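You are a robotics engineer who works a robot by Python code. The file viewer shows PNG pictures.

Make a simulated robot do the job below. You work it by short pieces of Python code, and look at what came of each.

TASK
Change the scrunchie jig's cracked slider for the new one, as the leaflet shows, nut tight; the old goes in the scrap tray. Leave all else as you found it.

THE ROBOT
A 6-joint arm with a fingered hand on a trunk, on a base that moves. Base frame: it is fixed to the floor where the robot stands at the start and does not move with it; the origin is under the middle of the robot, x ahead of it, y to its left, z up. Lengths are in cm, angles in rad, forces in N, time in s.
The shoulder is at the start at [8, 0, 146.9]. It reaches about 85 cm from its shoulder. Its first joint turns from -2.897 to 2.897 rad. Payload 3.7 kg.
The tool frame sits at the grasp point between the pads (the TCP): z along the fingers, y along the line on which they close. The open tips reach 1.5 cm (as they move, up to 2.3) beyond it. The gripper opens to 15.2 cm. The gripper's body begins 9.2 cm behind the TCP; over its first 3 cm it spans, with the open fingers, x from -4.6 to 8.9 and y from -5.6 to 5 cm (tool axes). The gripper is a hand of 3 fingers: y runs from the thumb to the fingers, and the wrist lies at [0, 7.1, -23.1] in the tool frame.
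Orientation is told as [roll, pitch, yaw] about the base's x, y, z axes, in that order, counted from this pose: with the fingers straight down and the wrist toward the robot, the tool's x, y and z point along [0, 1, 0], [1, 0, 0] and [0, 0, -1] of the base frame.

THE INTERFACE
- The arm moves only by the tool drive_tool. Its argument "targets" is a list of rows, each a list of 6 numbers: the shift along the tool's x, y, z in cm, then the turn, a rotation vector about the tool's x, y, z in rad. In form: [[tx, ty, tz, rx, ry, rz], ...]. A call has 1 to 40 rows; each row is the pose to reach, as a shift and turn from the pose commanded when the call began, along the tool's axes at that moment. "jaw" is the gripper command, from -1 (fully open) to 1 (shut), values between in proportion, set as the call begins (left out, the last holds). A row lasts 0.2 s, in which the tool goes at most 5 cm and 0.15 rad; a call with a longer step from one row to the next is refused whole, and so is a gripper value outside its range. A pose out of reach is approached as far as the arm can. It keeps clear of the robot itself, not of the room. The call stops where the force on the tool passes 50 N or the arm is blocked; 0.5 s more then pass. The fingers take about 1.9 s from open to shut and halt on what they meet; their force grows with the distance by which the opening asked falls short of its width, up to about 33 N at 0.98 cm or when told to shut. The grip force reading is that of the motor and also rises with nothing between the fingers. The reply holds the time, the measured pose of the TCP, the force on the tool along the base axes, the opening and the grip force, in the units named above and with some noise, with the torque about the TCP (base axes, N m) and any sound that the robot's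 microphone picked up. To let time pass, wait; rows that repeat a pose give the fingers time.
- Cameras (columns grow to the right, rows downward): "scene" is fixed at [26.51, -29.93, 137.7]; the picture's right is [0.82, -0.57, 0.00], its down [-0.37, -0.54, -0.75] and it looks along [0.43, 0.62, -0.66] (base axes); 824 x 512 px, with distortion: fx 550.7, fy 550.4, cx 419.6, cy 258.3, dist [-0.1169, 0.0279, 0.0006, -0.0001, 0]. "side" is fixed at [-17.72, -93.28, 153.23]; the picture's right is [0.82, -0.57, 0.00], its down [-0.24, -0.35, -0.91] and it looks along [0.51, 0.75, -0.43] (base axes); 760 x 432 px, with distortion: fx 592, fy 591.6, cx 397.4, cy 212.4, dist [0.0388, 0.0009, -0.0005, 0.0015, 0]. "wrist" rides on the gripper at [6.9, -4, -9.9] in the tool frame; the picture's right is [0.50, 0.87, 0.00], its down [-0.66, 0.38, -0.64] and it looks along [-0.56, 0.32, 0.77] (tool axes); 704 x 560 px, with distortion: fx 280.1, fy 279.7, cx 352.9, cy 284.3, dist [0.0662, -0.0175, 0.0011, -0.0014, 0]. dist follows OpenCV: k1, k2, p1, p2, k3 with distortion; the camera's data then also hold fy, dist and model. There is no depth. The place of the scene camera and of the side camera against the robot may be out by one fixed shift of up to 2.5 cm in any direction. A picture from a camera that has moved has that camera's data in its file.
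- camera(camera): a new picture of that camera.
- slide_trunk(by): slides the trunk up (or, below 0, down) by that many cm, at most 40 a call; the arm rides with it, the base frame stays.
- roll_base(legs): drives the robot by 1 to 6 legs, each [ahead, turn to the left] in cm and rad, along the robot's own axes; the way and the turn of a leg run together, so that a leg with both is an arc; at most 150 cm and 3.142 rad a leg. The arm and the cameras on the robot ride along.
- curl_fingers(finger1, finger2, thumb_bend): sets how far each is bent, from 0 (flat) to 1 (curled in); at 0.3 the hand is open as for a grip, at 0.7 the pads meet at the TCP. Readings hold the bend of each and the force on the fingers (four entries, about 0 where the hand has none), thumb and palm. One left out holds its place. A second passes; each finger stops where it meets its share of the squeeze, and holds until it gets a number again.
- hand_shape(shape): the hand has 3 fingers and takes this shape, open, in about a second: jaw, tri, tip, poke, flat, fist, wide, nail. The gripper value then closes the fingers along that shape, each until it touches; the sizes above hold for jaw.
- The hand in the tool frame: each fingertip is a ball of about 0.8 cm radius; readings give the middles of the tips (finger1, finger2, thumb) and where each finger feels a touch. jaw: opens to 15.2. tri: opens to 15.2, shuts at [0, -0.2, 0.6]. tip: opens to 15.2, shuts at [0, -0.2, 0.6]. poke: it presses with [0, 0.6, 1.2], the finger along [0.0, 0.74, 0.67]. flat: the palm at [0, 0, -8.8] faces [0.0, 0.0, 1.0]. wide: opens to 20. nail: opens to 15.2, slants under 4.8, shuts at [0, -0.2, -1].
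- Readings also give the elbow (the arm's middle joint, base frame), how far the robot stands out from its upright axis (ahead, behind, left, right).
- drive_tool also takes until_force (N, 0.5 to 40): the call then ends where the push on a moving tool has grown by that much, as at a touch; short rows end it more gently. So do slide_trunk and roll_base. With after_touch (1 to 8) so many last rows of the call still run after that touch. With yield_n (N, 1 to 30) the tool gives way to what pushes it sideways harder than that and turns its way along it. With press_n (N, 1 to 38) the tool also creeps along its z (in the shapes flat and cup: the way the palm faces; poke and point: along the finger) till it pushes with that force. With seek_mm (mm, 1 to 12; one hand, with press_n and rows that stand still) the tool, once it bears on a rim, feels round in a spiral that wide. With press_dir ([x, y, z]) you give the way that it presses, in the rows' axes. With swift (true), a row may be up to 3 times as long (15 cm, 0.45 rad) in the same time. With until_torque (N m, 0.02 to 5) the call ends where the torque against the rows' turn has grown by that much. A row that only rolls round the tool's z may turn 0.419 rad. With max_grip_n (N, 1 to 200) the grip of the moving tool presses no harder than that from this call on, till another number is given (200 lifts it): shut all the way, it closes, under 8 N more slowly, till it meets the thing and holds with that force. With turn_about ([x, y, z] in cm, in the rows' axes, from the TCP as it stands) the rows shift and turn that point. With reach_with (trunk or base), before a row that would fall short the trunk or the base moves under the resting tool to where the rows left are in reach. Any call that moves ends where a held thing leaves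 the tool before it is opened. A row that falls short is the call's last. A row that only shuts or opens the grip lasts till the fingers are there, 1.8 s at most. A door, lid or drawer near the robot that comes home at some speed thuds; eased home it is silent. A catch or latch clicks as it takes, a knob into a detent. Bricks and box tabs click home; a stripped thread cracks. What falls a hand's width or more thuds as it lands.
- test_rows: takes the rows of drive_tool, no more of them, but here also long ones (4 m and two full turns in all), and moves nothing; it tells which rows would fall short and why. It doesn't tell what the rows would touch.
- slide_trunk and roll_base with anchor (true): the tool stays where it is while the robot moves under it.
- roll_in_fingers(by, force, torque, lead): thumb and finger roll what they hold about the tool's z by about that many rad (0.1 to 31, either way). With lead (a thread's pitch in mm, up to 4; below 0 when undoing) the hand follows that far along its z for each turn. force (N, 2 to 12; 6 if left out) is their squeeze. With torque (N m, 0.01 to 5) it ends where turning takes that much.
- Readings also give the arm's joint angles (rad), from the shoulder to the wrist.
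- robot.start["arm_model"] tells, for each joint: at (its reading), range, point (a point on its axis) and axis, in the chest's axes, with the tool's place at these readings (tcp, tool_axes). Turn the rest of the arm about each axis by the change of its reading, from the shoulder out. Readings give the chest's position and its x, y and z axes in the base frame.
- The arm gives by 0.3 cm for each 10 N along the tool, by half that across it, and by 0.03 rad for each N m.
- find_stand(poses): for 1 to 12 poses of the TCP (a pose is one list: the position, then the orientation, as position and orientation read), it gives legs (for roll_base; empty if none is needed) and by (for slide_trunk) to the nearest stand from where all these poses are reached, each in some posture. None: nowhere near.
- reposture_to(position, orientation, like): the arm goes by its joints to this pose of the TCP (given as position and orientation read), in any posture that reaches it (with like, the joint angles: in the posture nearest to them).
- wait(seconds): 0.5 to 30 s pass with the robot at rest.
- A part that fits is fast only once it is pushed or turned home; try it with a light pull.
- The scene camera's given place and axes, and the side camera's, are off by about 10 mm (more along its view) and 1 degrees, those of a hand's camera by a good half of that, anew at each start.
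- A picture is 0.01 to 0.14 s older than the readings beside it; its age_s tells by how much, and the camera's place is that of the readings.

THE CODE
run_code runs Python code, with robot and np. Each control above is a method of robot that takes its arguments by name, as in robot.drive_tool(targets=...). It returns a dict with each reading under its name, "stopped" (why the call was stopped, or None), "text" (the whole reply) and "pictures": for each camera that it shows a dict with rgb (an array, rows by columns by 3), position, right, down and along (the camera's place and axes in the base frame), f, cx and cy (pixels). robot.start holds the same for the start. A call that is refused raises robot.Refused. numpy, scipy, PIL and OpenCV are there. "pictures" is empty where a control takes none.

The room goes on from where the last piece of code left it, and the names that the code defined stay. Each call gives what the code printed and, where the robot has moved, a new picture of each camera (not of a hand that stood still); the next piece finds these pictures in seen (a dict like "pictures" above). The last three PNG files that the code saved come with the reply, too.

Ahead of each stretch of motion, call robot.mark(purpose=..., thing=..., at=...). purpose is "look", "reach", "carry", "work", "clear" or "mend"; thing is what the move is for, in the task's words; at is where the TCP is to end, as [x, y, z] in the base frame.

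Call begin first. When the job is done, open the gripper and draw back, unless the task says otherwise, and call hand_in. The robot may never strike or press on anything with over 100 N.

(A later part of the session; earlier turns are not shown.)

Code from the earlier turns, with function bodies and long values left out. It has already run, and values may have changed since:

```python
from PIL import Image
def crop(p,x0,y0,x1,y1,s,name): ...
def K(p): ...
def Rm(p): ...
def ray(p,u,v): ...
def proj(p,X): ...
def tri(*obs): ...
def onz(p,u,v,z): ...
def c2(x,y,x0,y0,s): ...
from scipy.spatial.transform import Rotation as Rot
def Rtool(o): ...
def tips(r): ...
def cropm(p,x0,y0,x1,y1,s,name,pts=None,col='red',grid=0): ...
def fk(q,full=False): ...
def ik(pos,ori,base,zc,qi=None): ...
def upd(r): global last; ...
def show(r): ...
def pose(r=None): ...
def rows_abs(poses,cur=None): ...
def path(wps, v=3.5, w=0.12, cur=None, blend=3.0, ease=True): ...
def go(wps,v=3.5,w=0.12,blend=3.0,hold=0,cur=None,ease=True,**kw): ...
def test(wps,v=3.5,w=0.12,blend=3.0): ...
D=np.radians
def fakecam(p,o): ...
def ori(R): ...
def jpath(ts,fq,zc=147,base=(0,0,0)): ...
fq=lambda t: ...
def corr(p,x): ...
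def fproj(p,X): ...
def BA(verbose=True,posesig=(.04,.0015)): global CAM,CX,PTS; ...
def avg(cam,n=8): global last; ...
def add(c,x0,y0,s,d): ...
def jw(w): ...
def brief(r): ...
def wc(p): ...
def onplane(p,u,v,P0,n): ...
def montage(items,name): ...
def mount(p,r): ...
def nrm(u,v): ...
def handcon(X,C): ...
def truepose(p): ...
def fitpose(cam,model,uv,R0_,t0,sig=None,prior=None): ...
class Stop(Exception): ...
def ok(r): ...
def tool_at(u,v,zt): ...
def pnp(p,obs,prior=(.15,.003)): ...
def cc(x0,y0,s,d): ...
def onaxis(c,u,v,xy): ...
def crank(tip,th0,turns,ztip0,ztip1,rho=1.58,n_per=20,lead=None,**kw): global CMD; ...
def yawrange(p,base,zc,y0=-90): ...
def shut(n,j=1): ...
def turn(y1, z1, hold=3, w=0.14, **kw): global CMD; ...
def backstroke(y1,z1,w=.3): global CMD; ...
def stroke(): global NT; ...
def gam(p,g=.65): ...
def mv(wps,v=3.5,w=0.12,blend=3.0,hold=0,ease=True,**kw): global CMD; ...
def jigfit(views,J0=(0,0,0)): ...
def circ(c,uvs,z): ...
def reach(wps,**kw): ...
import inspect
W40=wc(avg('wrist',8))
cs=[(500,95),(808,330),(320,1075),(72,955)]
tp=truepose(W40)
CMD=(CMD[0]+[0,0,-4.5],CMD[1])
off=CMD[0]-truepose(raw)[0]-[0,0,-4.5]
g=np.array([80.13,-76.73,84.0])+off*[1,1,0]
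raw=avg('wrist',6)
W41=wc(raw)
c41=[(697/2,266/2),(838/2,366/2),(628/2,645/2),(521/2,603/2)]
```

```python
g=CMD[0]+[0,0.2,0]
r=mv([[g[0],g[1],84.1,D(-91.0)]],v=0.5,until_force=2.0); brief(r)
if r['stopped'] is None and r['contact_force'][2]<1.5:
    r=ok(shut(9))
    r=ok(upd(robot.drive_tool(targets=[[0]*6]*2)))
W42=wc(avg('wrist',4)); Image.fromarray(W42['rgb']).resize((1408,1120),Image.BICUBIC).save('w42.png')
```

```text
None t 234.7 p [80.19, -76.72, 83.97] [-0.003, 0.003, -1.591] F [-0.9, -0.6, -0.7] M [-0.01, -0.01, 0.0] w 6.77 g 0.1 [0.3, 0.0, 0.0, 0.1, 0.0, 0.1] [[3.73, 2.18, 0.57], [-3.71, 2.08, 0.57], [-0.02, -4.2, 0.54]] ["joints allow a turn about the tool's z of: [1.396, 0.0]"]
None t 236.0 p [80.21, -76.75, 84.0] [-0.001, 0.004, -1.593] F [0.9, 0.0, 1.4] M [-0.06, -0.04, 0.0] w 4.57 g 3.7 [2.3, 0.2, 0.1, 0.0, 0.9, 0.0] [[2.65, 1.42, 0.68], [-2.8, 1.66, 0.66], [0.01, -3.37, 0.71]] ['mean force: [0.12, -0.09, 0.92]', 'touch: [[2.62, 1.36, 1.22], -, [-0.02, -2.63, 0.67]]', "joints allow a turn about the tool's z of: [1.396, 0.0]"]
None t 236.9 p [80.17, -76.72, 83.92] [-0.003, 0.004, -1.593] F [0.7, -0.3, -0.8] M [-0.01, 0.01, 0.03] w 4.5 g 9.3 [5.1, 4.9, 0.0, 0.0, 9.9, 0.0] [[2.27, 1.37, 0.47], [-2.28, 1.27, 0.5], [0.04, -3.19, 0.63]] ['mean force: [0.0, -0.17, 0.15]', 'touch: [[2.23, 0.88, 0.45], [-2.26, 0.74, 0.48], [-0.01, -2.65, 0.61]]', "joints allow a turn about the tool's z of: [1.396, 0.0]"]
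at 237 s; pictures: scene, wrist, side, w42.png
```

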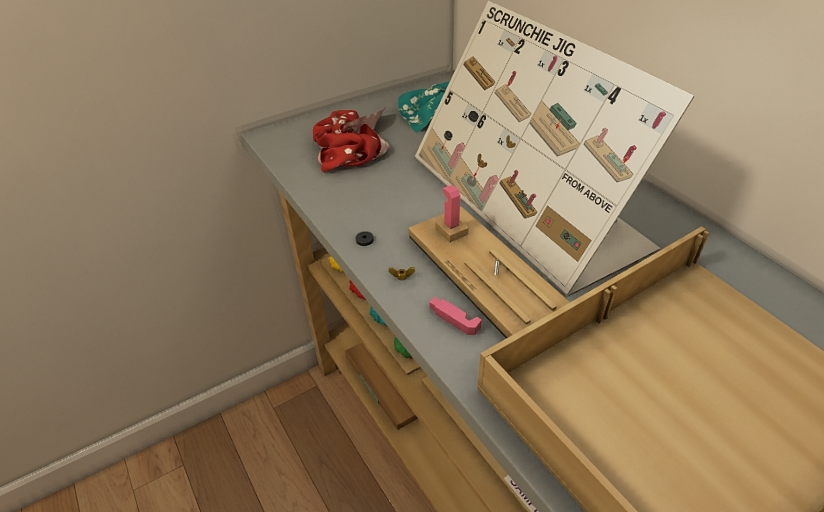

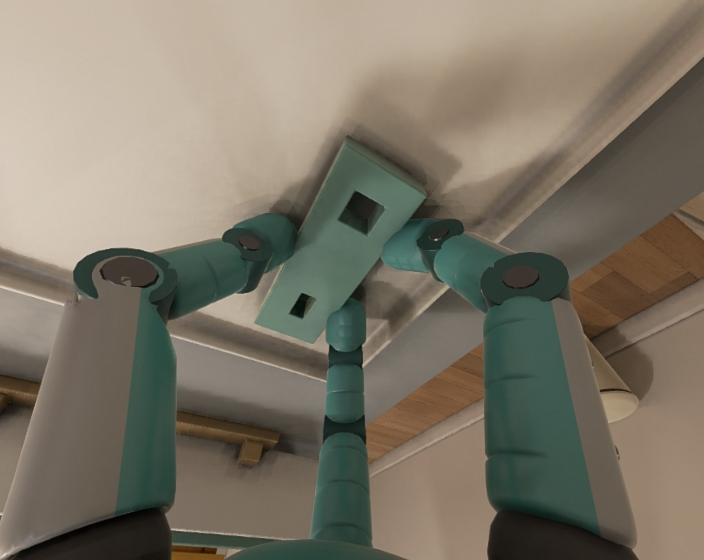

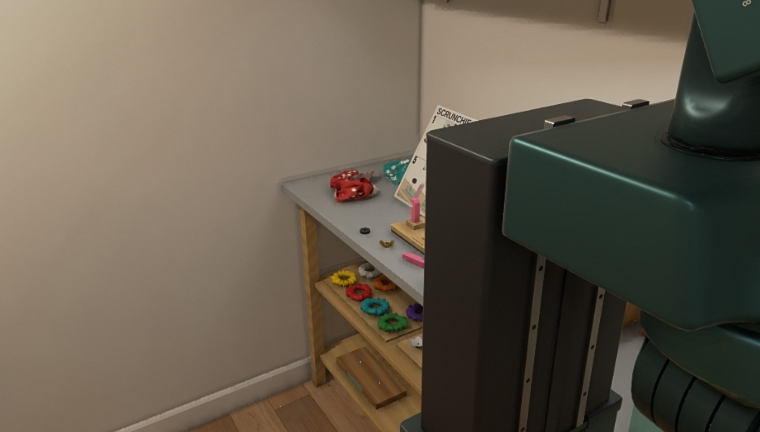

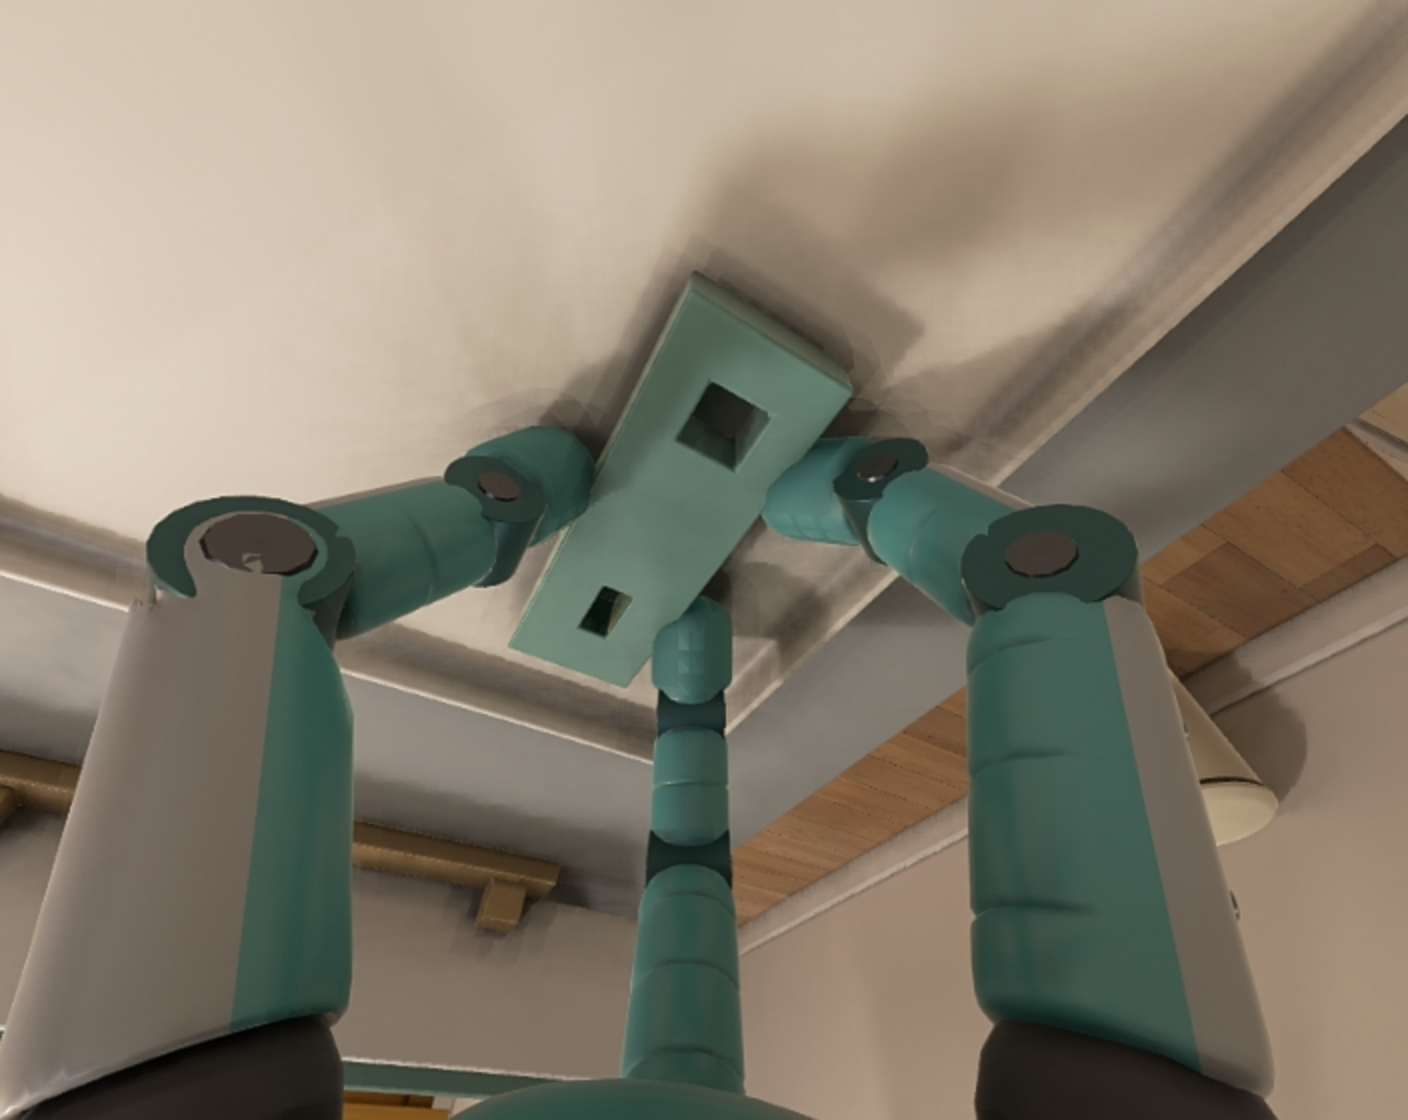

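```python
def tiltori(yaw,th,az):
    # hand at yaw, its body leaned by th toward azimuth az
    ax=np.array([-np.sin(az),np.cos(az),0]); return ori(Rot.from_rotvec(ax*th).as_matrix()@Rtool([0,0,yaw]))
print(Rtool(tiltori(0,D(30),0))[:,2])
for by in (29,33,37):
  b=(16.3,by,-1.45)
  for zc in (132,138):
    print('base',b,zc,'pick',[y for y,q in yawrange([56.9,8.7,83.6],b,zc,-130)],'stud',[y for y,q in yawrange([65.3,11.2,88],b,zc,-130)],'slider',[y for y,q in yawrange([66,8.6,86],b,zc,-130)])
    q,e=ik([65.1,5.5,89],[0,0,D(-182)],b,zc);o=[]
    for th in (10,20,30,40):
        q,e=ik([65.1,5.5,89],tiltori(D(-182),D(th),0),b,zc,q);o.append((th,e,q[3],q[5],q[6]))
    print('  ins',o)
    q,e=ik([56,9,83.6],[0,0,D(-182)],b,zc);o=[]
    for th in range(10,71,10):
        q,e=ik([56,9,83.6],tiltori(D(-182),D(th),np.pi),b,zc,q)
        if th%20==0 or th==70:o.append((th,e,q.tolist()))
    print('  piv',o)
```

```text
[-0.5        0.        -0.8660254]
base (16.3, 29, -1.45) 132 pick [-188, -102] stud [-182, -90] slider [-184, -74]
  ins [(10, 0.0, np.float64(1.39), np.float64(-1.48), np.float64(2.87)), (20, 0.0, np.float64(1.13), np.float64(-1.52), np.float64(2.88)), (30, 0.0, np.float64(0.75), np.float64(-1.48), np.float64(2.89)), (40, 1.34, np.float64(0.24), np.float64(-1.31), np.float64(2.91))]
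  piv [(20, 0.0, [-1.0, -0.07, 0.0, 1.97, 0.46, -0.95, 2.65]), (40, 0.0, [-0.88, -0.23, 0.0, 1.89, 1.12, -0.6, 2.02]), (60, 0.0, [-0.79, -0.26, 0.0, 1.61, 2.1, -0.75, 1.06]), (70, 0.0, [-0.77, -0.22, 0.0, 1.41, 2.38, -0.97, 0.79])]
base (16.3, 29, -1.45) 138 pick [-190, -80] stud [-182, -56] slider [-186, -84]
  ins [(10, 0.0, np.float64(1.22), np.float64(-1.28), np.float64(2.84)), (20, 0.0, np.float64(0.93), np.float64(-1.31), np.float64(2.86)), (30, 0.18, np.float64(0.24), np.float64(-1.09), np.float64(2.88)), (40, 2.77, np.float64(0.24), np.float64(-1.16), np.float64(2.9))]
  piv [(20, 0.0, [-1.0, -0.09, 0.0, 1.76, 0.56, -0.75, 2.5]), (40, 0.0, [-0.88, -0.2, 0.0, 1.63, 1.47, -0.54, 1.61]), (60, 0.0, [-0.79, -0.18, 0.0, 1.29, 2.28, -0.89, 0.79]), (70, 0.0, [-0.77, -0.09, 0.0, 1.0, 2.48, -1.18, 0.58])]
base (16.3, 33, -1.45) 132 pick [-194, -104] stud [-186, -90] slider [-190, -70]
  ins [(10, 0.0, np.float64(1.3), np.float64(-1.45), np.float64(2.79)), (20, 0.0, np.float64(1.03), np.float64(-1.48), np.float64(2.81)), (30, 0.0, np.float64(0.56), np.float64(-1.39), np.float64(2.82)), (40, 2.03, np.float64(0.24), np.float64(-1.29), np.float64(2.84))]
  piv [(20, 0.0, [-0.87, -0.01, 0.0, 1.91, 0.57, -1.0, 2.52]), (40, 0.0, [-0.74, -0.16, 0.0, 1.83, 1.2, -0.73, 1.94]), (60, 0.0, [-0.65, -0.19, 0.0, 1.55, 2.0, -0.87, 1.16]), (70, 0.0, [-0.63, -0.15, 0.0, 1.34, 2.26, -1.07, 0.9])]
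base (16.3, 33, -1.45) 138 pick [-194, -78] stud [-188, -72] slider [-190, -98]
  ins [(10, 0.0, np.float64(1.12), np.float64(-1.25), np.float64(2.75)), (20, 0.0, np.float64(0.8), np.float64(-1.25), np.float64(2.78)), (30, 0.91, np.float64(0.24), np.float64(-1.07), np.float64(2.8)), (40, 3.45, np.float64(0.24), np.float64(-1.14), np.float64(2.83))]
  piv [(20, 0.0, [-0.87, -0.03, 0.0, 1.7, 0.67, -0.82, 2.36]), (40, 0.0, [-0.74, -0.14, 0.0, 1.57, 1.46, -0.68, 1.6]), (60, 0.0, [-0.65, -0.1, 0.0, 1.22, 2.16, -0.99, 0.89]), (70, 0.0, [-0.63, -0.01, 0.0, 0.91, 2.36, -1.27, 0.66])]
base (16.3, 37, -1.45) 132 pick [-198, -104] stud [-190, -84] slider [-194, -88]
  ins [(10, 0.0, np.float64(1.19), np.float64(-1.41), np.float64(2.71)), (20, 0.0, np.float64(0.89), np.float64(-1.42), np.float64(2.73)), (30, 0.39, np.float64(0.24), np.float64(-1.2), np.float64(2.74)), (40, 2.88, np.float64(0.24), np.float64(-1.26), np.float64(2.77))]
  piv [(20, 0.0, [-0.76, 0.05, 0.0, 1.83, 0.66, -1.05, 2.42]), (40, 0.0, [-0.63, -0.08, 0.0, 1.75, 1.24, -0.84, 1.89]), (60, 0.0, [-0.53, -0.1, 0.0, 1.47, 1.94, -0.96, 1.22]), (70, 0.0, [-0.52, -0.06, 0.0, 1.25, 2.19, -1.15, 0.97])]
base (16.3, 37, -1.45) 138 pick [-200, -62] stud [-192, -88] slider [-194, -114]
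  ins [(10, 0.0, np.float64(1.0), np.float64(-1.2), np.float64(2.66)), (20, 0.0, np.float64(0.59), np.float64(-1.15), np.float64(2.69)), (30, 1.8, np.float64(0.24), np.float64(-1.05), np.float64(2.72)), (40, 4.27, np.float64(0.24), np.float64(-1.12), np.float64(2.76))]
  piv [(20, 0.0, [-0.76, 0.04, 0.0, 1.62, 0.76, -0.88, 2.24]), (40, 0.0, [-0.63, -0.05, 0.0, 1.49, 1.46, -0.79, 1.58]), (60, 0.0, [-0.53, -0.01, 0.0, 1.12, 2.08, -1.08, 0.94]), (70, 0.0, [-0.52, 0.1, 0.0, 0.77, 2.28, -1.35, 0.7])]
at 237 s; pictures: none, as the robot has not moved
```

```python
robot.mark(purpose='carry',thing='new slider',at=[66.1,8.65,86.0])
r=ok(mv([[CMD[0][0],CMD[0][1],86.0,CMD[1][2]]],v=0.9))
if r['grip_width']>4.3 and r['finger forces'][4]>6:
    r=ok(upd(robot.slide_trunk(by=12.5))); CMD=(CMD[0]+[0,0,12.5],CMD[1])
    print(r['chest position'])
    print(reach([[68.3,-79.5,98.5,D(-160)]]))
W43=wc(avg('wrist',4)); Image.fromarray(W43['rgb']).resize((1408,1120),Image.BICUBIC).save('w43.png')
```

```text
None t 238.2 p [80.09, -76.82, 85.79] [-0.003, 0.004, -1.593] F [0.8, -0.2, -1.0] M [0.01, -0.02, 0.0] w 4.56 g 9.3 [5.1, 4.8, 0.1, 0.1, 9.8, 0.1] [[2.27, 1.37, 0.47], [-2.28, 1.27, 0.5], [0.04, -3.19, 0.63]] ['touch: [[2.26, 0.79, 0.5], [-2.27, 0.71, 0.46], [0.05, -2.62, 0.63]]', "joints allow a turn about the tool's z of: [1.396, 0.0]"]
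None t 240.4 p [80.08, -76.86, 98.32] [-0.003, 0.004, -1.593] F [-0.1, -1.0, -1.4] M [-0.02, 0.01, -0.01] w 4.54 g 8.7 [5.1, 4.7, 0.0, 0.1, 9.8, 0.0] [[2.27, 1.37, 0.47], [-2.28, 1.27, 0.5], [0.04, -3.19, 0.63]] ['touch: [[2.34, 0.86, 0.55], [-2.3, 0.76, 0.5], [0.04, -2.62, 0.62]]']
[22.08, -68.88, 135.39]
(True, 'every row is in reach')
at 240 s; pictures: scene, wrist, side, w43.png
```

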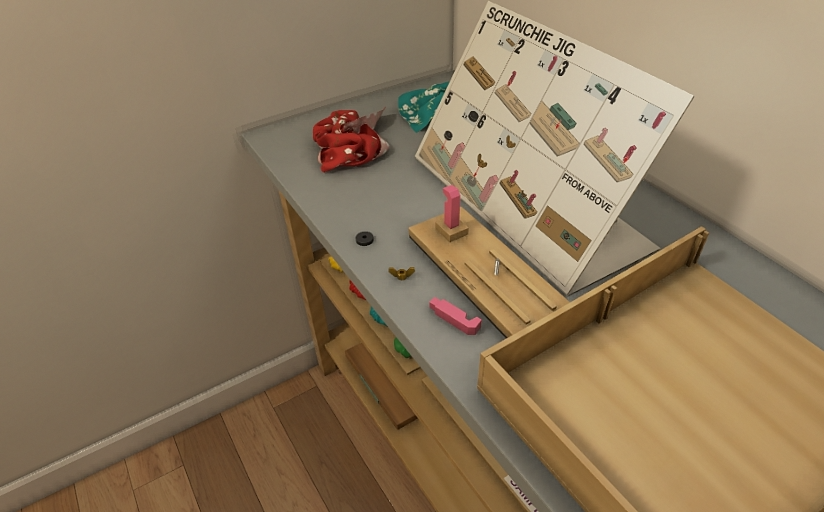

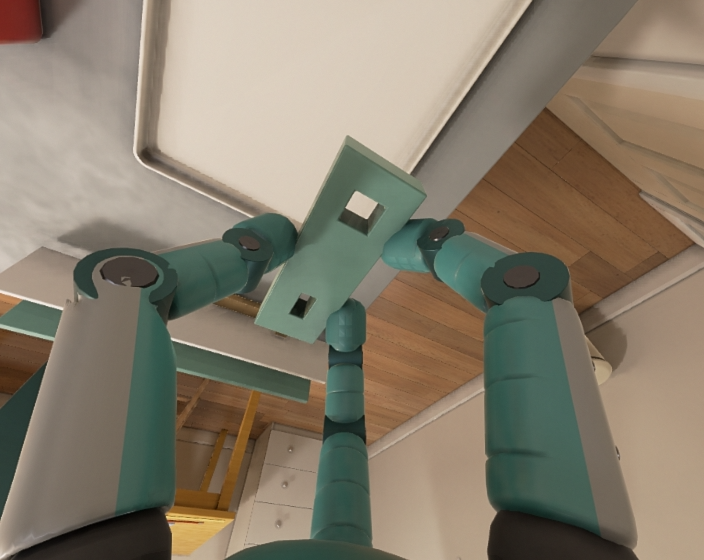

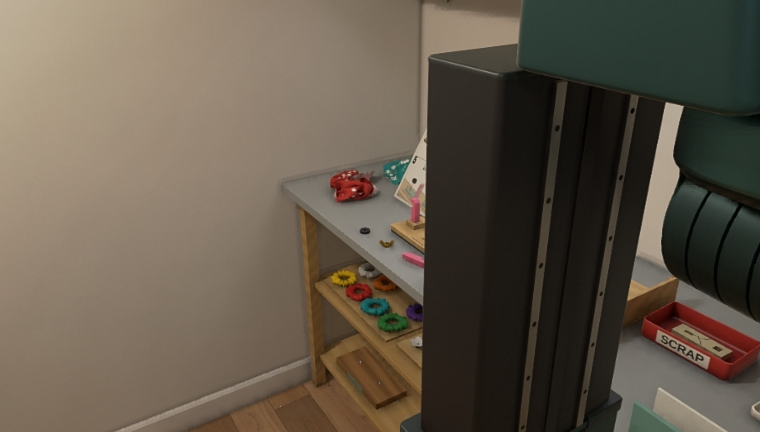

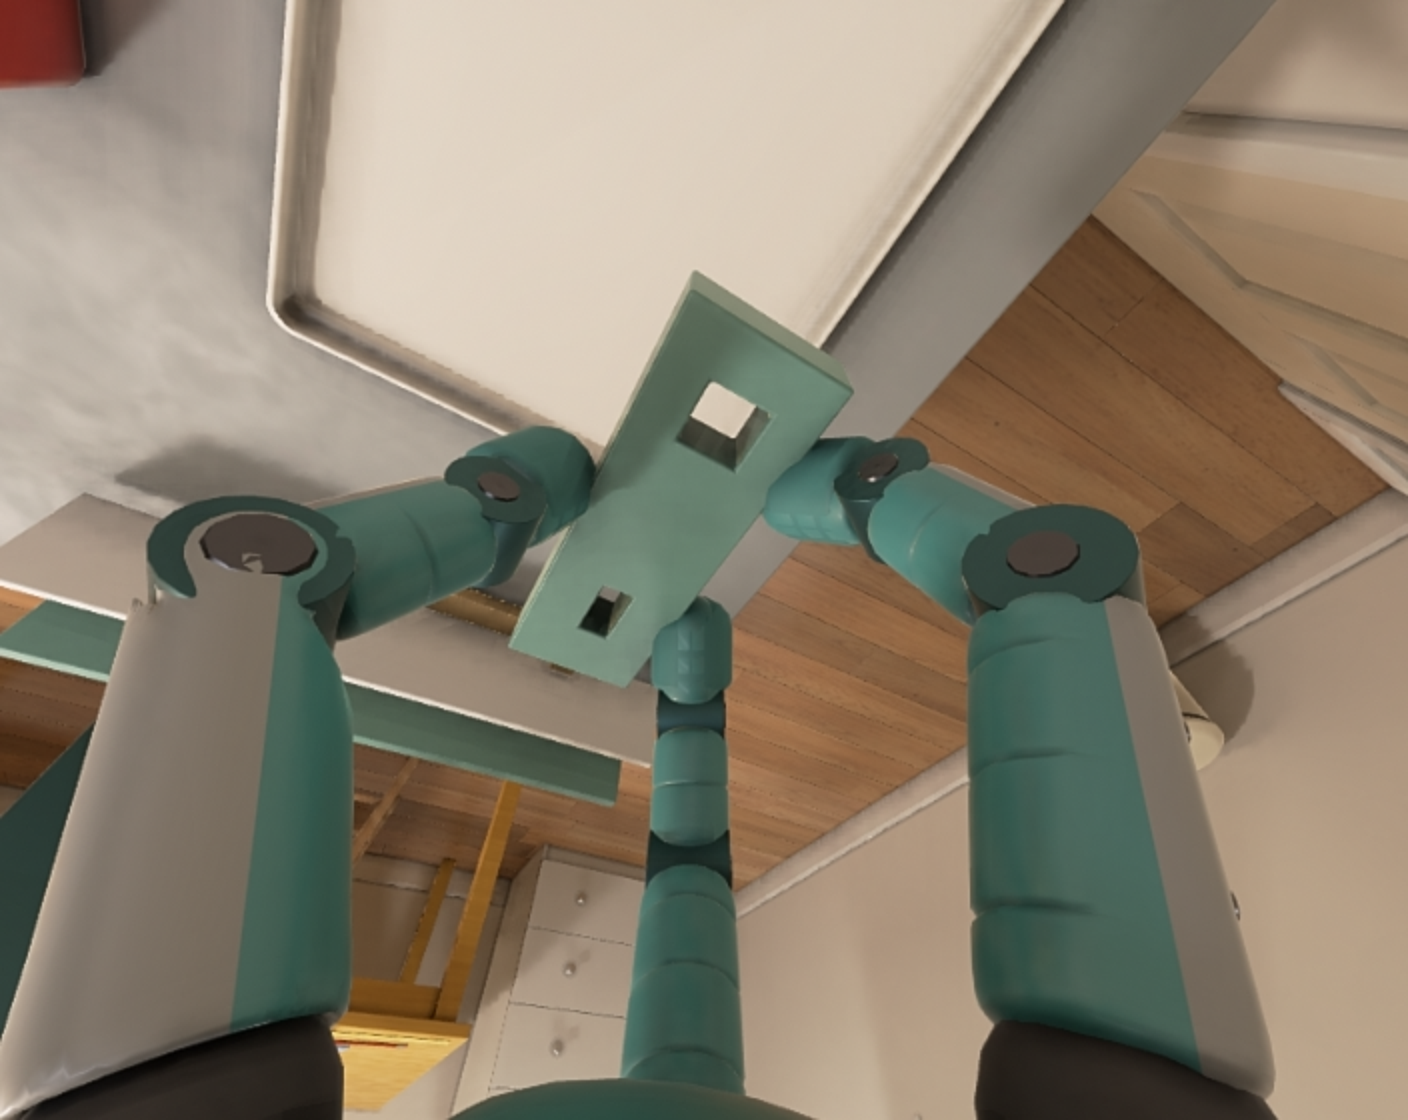

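```python
r=ok(mv([[68.3,-78.5,98.5,D(-160)]],v=2.5))
print(r['elbow'])
assert r['grip_width']>4.3 and r['finger forces'][4]>6
r=ok(upd(robot.roll_base(legs=[[-82,0.09]]))); print(r['robot x, y, heading'],r['chest position'])
CMD=(pose(r)[0],np.array([0,0,pose(r)[1][2]]))
W44=wc(avg('wrist',4))
```

```text
None t 243.3 p [68.21, -78.75, 98.36] [-0.006, -0.003, -2.796] F [1.0, 0.4, 0.3] M [-0.01, 0.04, 0.02] w 4.51 g 9.3 [5.4, 5.0, 0.0, 0.0, 10.4, 0.0] [[2.27, 1.37, 0.47], [-2.28, 1.27, 0.5], [0.04, -3.19, 0.63]] ['touch: [[2.36, 0.81, 0.54], [-2.31, 0.74, 0.49], [0.0, -2.58, 0.62]]', "joints allow a turn about the tool's z of: [0.175, -0.873]"]
[39.97, -79.07, 106.75]
None t 248.2 p [65.42, 7.04, 98.24] [-0.005, -0.002, -2.695] F [0.7, -0.4, -0.1] M [-0.04, 0.03, 0.01] w 4.5 g 9.1 [5.4, 5.0, 0.0, 0.0, 10.4, 0.0] [[2.27, 1.37, 0.47], [-2.28, 1.27, 0.5], [0.04, -3.19, 0.63]] ['touch: [[2.27, 0.8, 0.48], [-2.34, 0.75, 0.46], [-0.01, -2.58, 0.6]]']
[18.63, 12.36, -1.478] [18.37, 12.45, 135.35]
at 248 s; pictures: scene, wrist, side
```

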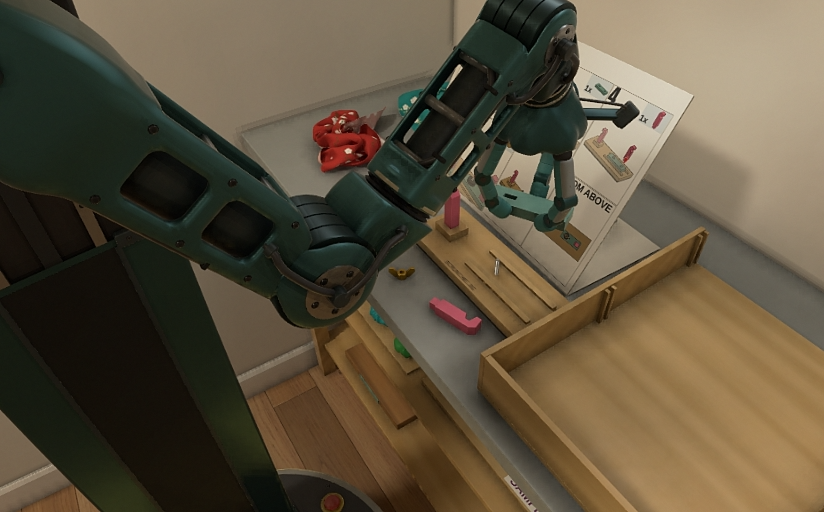

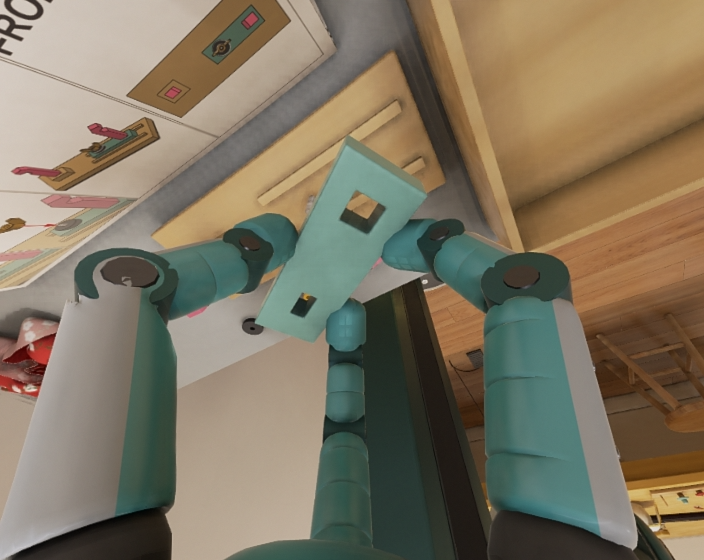

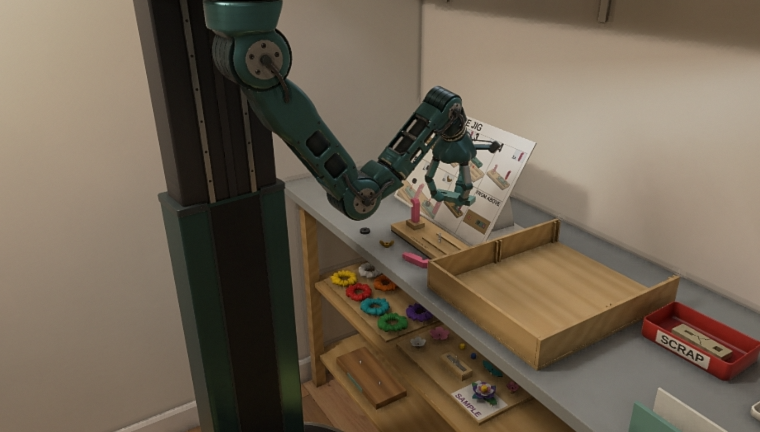

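```python
crop(W44,0,0,300,270,4,'c1.png')
r=ok(upd(robot.roll_base(legs=[[-21.5,0.0]],anchor=True))); print(r['robot x, y, heading'],r['chest position'],r['joint angles'])
CMD=(pose(r)[0],np.array([0,0,pose(r)[1][2]]))
raw45=avg('wrist',6);W45=wc(raw45);print(truepose(raw45))
cropm(W45,240,120,440,360,5,'c2.png',grid=10)
```

```text
None t 253.8 p [65.31, 7.13, 98.32] [-0.003, -0.002, -2.697] F [-0.4, 0.2, 0.4] M [-0.01, 0.05, -0.03] w 4.5 g 8.4 [5.2, 5.0, 0.0, 0.1, 10.5, 0.0] [[2.27, 1.37, 0.47], [-2.28, 1.27, 0.5], [0.04, -3.19, 0.63]] ['touch: [[2.31, 0.83, 0.55], [-2.26, 0.84, 0.47], [0.02, -2.61, 0.66]]']
[16.52, 34.07, -1.479] [16.48, 33.97, 135.44] [-0.997, 0.646, 0.0, 1.494, 0.545, -1.662, 2.402]
(array([65.32755777,  7.17913003, 98.39046756]), array([-3.37977516e-03, -1.74518078e-03, -2.69883780e+00]))
at 254 s; pictures: scene, wrist, side, c1.png, c2.png
```

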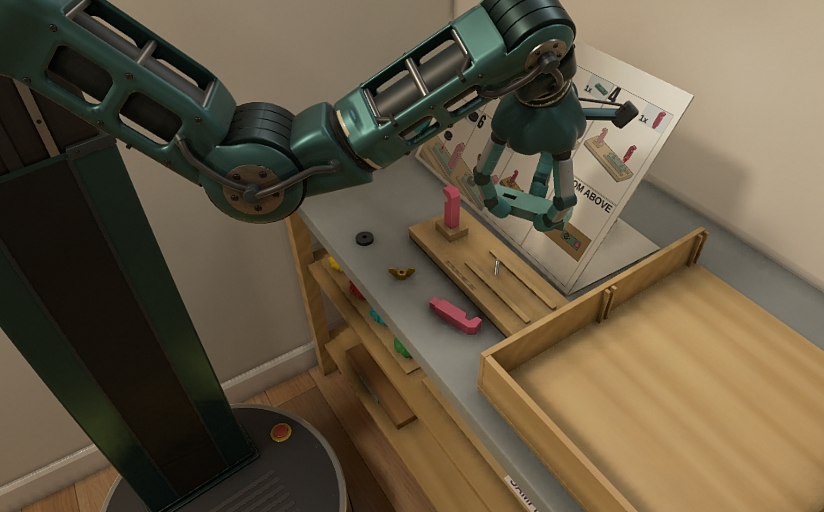

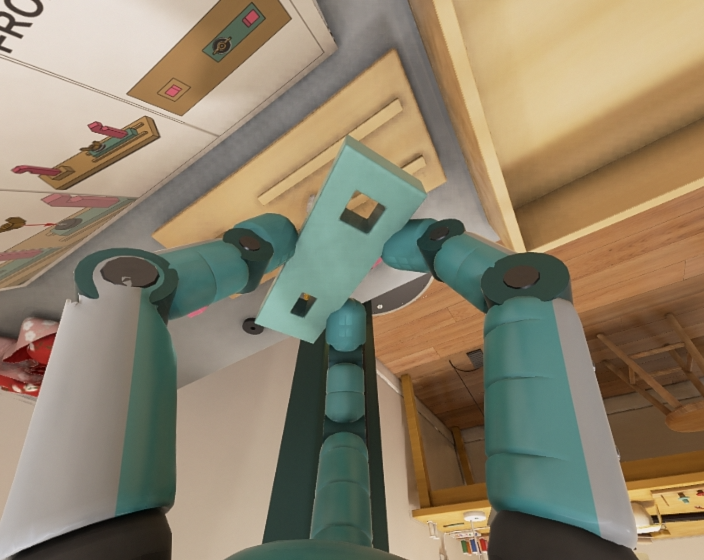

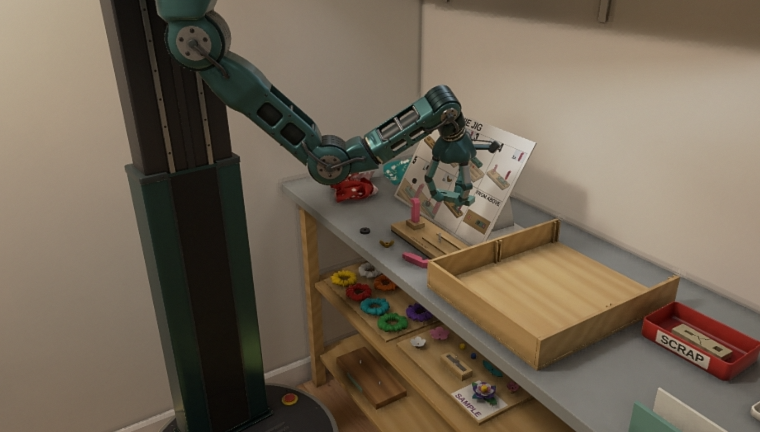

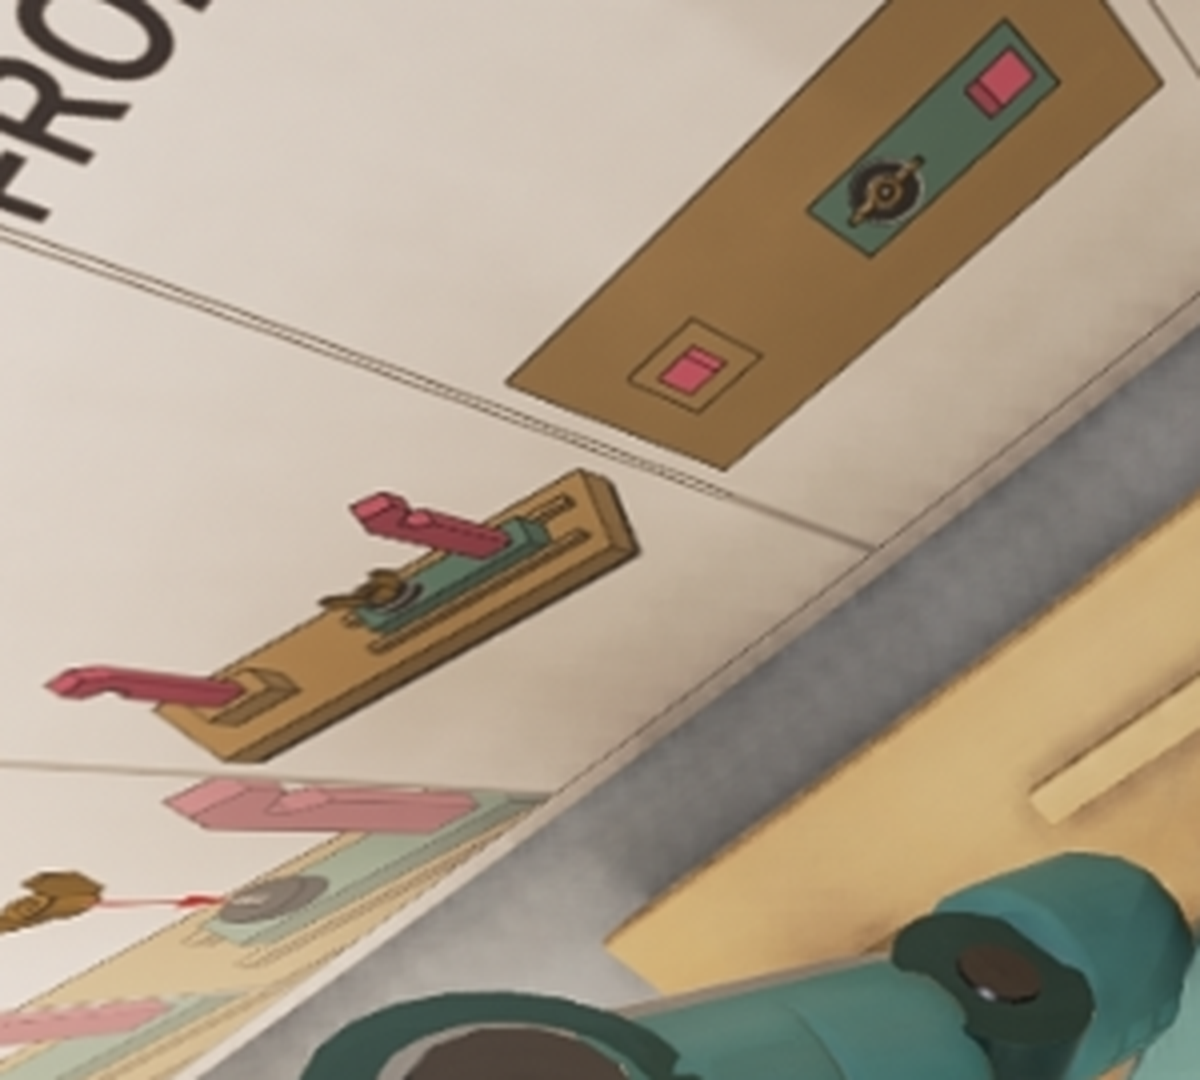

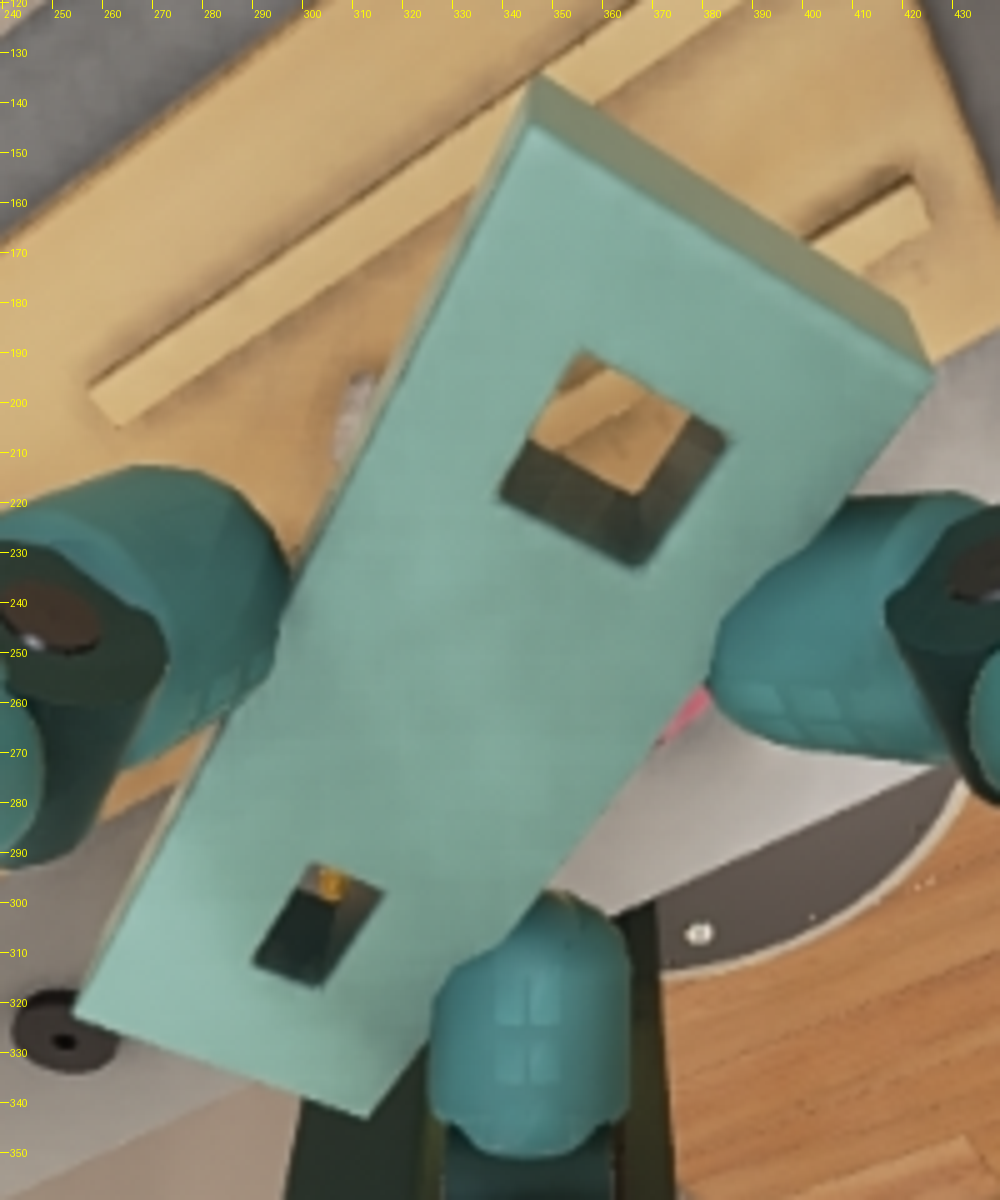

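```python
k=lambda x,y:c2(x,y,240,120,5)
cs=[(530,124),(936,376),(369,1118),(72,1014)];sl=[(313,861),(387,892),(321,990),(250,964)];so=[(583,350),(735,436),(639,573),(497,497)]
for z in (0.2,0.35,0.5):
    C=np.array([tool_at(*k(*a),z) for a in cs]);Sl=np.array([tool_at(*k(*a),z) for a in sl]);So=np.array([tool_at(*k(*a),z) for a in so]);d=(C[0]+C[1]-C[2]-C[3])/2
    print(z,C.mean(0).round(2),np.linalg.norm(C-np.roll(C,1,0),axis=1).round(2),np.degrees(np.arctan2(d[1],d[0])).round(2),'slot',Sl.mean(0).round(2),'sock',So.mean(0).round(2),np.linalg.norm(So-np.roll(So,1,0),axis=1).round(2))
    print('   bottom',tool_at(*k(540,72),z+1.4).round(2),C[0].round(2),tool_at(*k(898,300),z+1.4).round(2),C[1].round(2))
print({a:np.round(b,2).tolist() for a,b in PTS.items()})
cropm(W45,140,40,460,260,4,'c1.png',pts=[v for a,v in PTS.items()],grid=20)
```

```text
0.2 [ 0.08 -1.01  0.2 ] [9.66 3.32 9.74 3.35] -0.41 slot [-2.39 -0.99  0.2 ] sock [ 3.19 -1.02  0.2 ] [1.3  1.3  1.33 1.29]
   bottom [ 4.94 -2.65  1.6 ] [ 4.92 -2.7   0.2 ] [4.96 0.58 1.6 ] [4.94 0.62 0.2 ]
0.35 [-0.03 -0.96  0.35] [9.81 3.37 9.89 3.4 ] -0.41 slot [-2.53 -0.94  0.35] sock [ 3.13 -0.98  0.35] [1.32 1.32 1.35 1.31]
   bottom [ 4.91 -2.63  1.75] [ 4.89 -2.68  0.35] [4.93 0.64 1.75] [4.91 0.69 0.35]
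0.5 [-0.13 -0.92  0.5 ] [ 9.96  3.42 10.04  3.45] -0.41 slot [-2.68 -0.9   0.5 ] sock [ 3.07 -0.93  0.5 ] [1.34 1.34 1.37 1.33]
   bottom [ 4.88 -2.62  1.9 ] [ 4.86 -2.67  0.5 ] [4.9 0.7 1.9] [4.88 0.75 0.5 ]
{'nut': [65.3, 11.18, 87.17], 'p2_tipN': [64.25, 4.23, 91.61], 'p2_tipF': [65.82, 4.13, 91.51], 'p2_topN': [64.33, 5.75, 91.78], 'p2_topF': [65.83, 5.71, 91.75], 'p2_botNL': [64.4, 6.33, 85.53], 'p2_botNR': [64.3, 4.71, 85.5], 'crack': [64.91, 9.0, 85.52], 'sl_NR': [63.35, 3.76, 85.48], 'railN': [62.38, 1.84, 84.46], 'leafBR': [72.07, 3.61, 82.31], 'leafBRin': [72.24, 4.5, 83.17], 'drFLt': [52.46, -1.17, 88.48], 'drFLb': [52.51, -1.19, 82.06], 'drFRt': [52.01, -35.05, 88.44], 'scrapFR': [76.94, -54.82, 85.49], 'dishFL': [72.4, -61.48, 82.9], 'drBRt': [92.04, -35.53, 88.43], 'leafTL': [90.54, 45.41, 108.25], 'leafTR': [87.26, 2.69, 108.26], 'leafBL': [75.12, 45.98, 82.31], 'bdFL': [60.82, 26.4, 84.07], 'p1top': [65.42, 23.05, 91.52], 'drBLt': [92.59, -2.09, 88.46], 'p2_botFL': [65.84, 6.3, 85.59], 'p2_botFR': [65.79, 4.62, 85.53], 'crack2': [65.71, 8.1, 85.55], 'crack3': [66.78, 7.8, 85.6], 'crack4': [63.55, 7.69, 85.54], 'sl_FL': [67.02, 13.53, 85.54], 'sl_FR': [66.64, 3.64, 85.49], 'sl_NL': [63.69, 13.66, 85.44], 'bdNR': [59.99, 0.98, 84.08], 'bdFR': [69.75, 0.64, 84.11], 'railFR': [66.73, 1.64, 84.5], 'railFL': [67.27, 15.03, 84.46], 'railNL': [62.89, 15.2, 84.44], 'wingL': [64.94, 12.7, 87.99], 'wingR': [64.88, 9.7, 88.01], 'p2_shF': [65.83, 6.26, 91.06], 'p2_shN': [64.4, 6.35, 91.12], 'so_FL': [65.75, 6.09, 85.48], 'so_FR': [65.69, 4.82, 85.5], 'so_NL': [64.45, 6.15, 85.49], 'so_NR': [64.41, 4.85, 85.48], 'stud': [65.29, 11.17, 86.84], 'lp_shF': [56.91, 12.0, 83.45], 'lp_tenF': [56.33, 13.13, 83.26], 'lp_tenB': [55.35, 12.87, 83.16], 'lp_notch': [57.9, 8.21, 83.46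], 'lp_hk1': [58.61, 6.88, 83.43], 'lp_hk2': [58.83, 6.21, 83.41], 'lp_top': [57.36, 5.57, 83.45]}
at 254 s; pictures: c1.png
```

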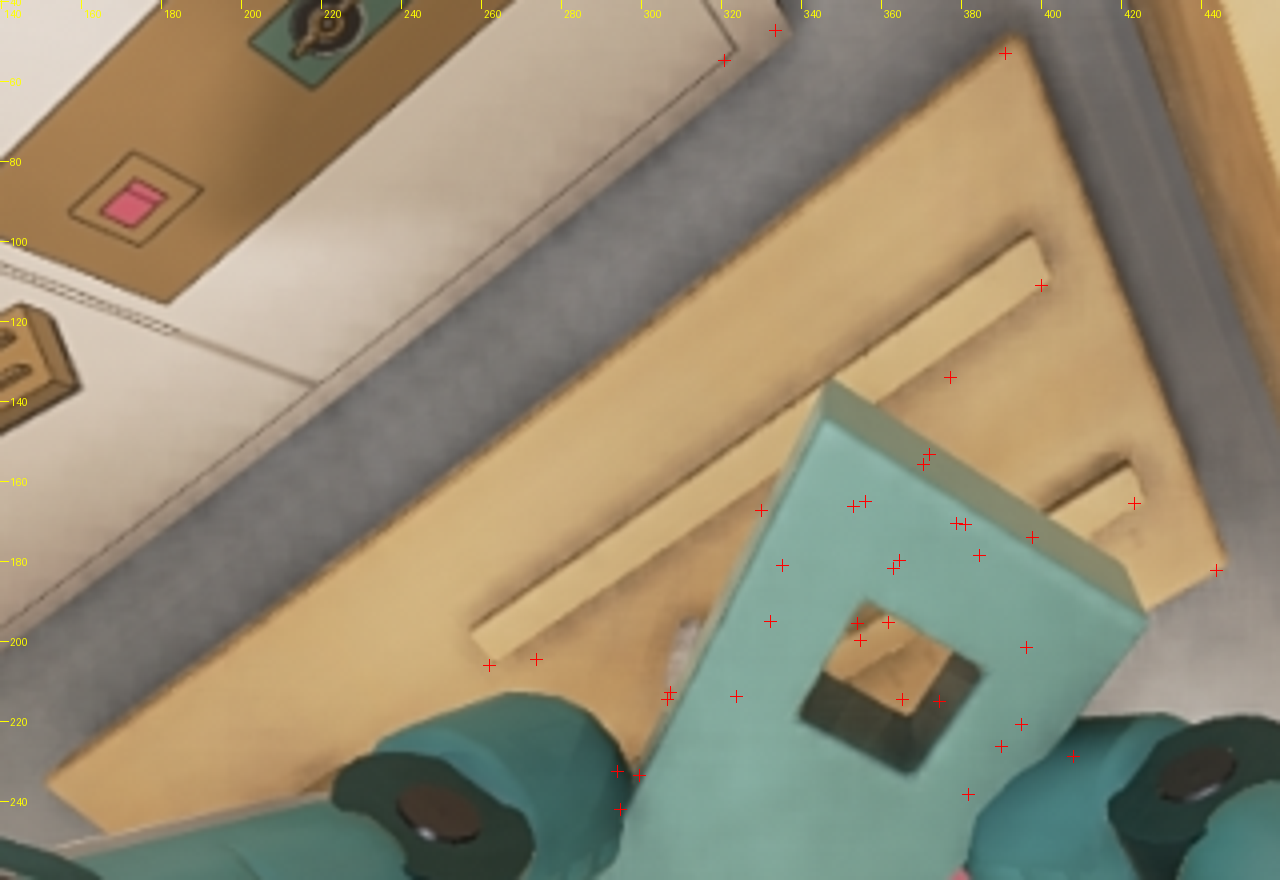

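```python
robot.mark(purpose='carry',thing='new slider',at=[64.23,8.67,86.1])
YS=D(-182.7)
ok(mv([[64.3,8.6,92.5,D(-180)],[64.25,8.62,89.5,YS]],v=2.2,blend=2))
raw46=avg('wrist',6);W46=wc(raw46);print(truepose(raw46))
cropm(W46,140,20,540,380,3,'c1.png',pts=[PTS[a] for a in ('railN','railFR','railFL','railNL','bdNR','bdFR','stud','leafBR','leafBRin')],grid=20)
S46=avg('scene',12);Sc=dict(CAM['S'],rgb=S46['rgb'])
cropm(Sc,450,190,590,330,8,'c2.png',pts=[PTS[a] for a in ('railN','railFR','railFL','railNL','stud')],grid=10)
```

```text
None t 255.7 p [64.25, 8.66, 89.55] [-0.004, -0.005, 3.098] F [0.1, 1.5, -0.6] M [0.01, -0.01, 0.03] w 4.5 g 8.8 [5.3, 5.0, 0.0, 0.0, 10.5, 0.0] [[2.27, 1.37, 0.47], [-2.28, 1.27, 0.5], [0.04, -3.19, 0.63]] ['touch: [[2.31, 0.84, 0.47], [-2.33, 0.81, 0.43], [0.01, -2.67, 0.57]]', "joints allow a turn about the tool's z of: [0.175, -2.269]"]
(array([64.24361478,  8.76556272, 89.54475797]), array([-0.00310382, -0.00576066,  3.09890958]))
at 256 s; pictures: scene, wrist, side, c1.png, c2.png
```

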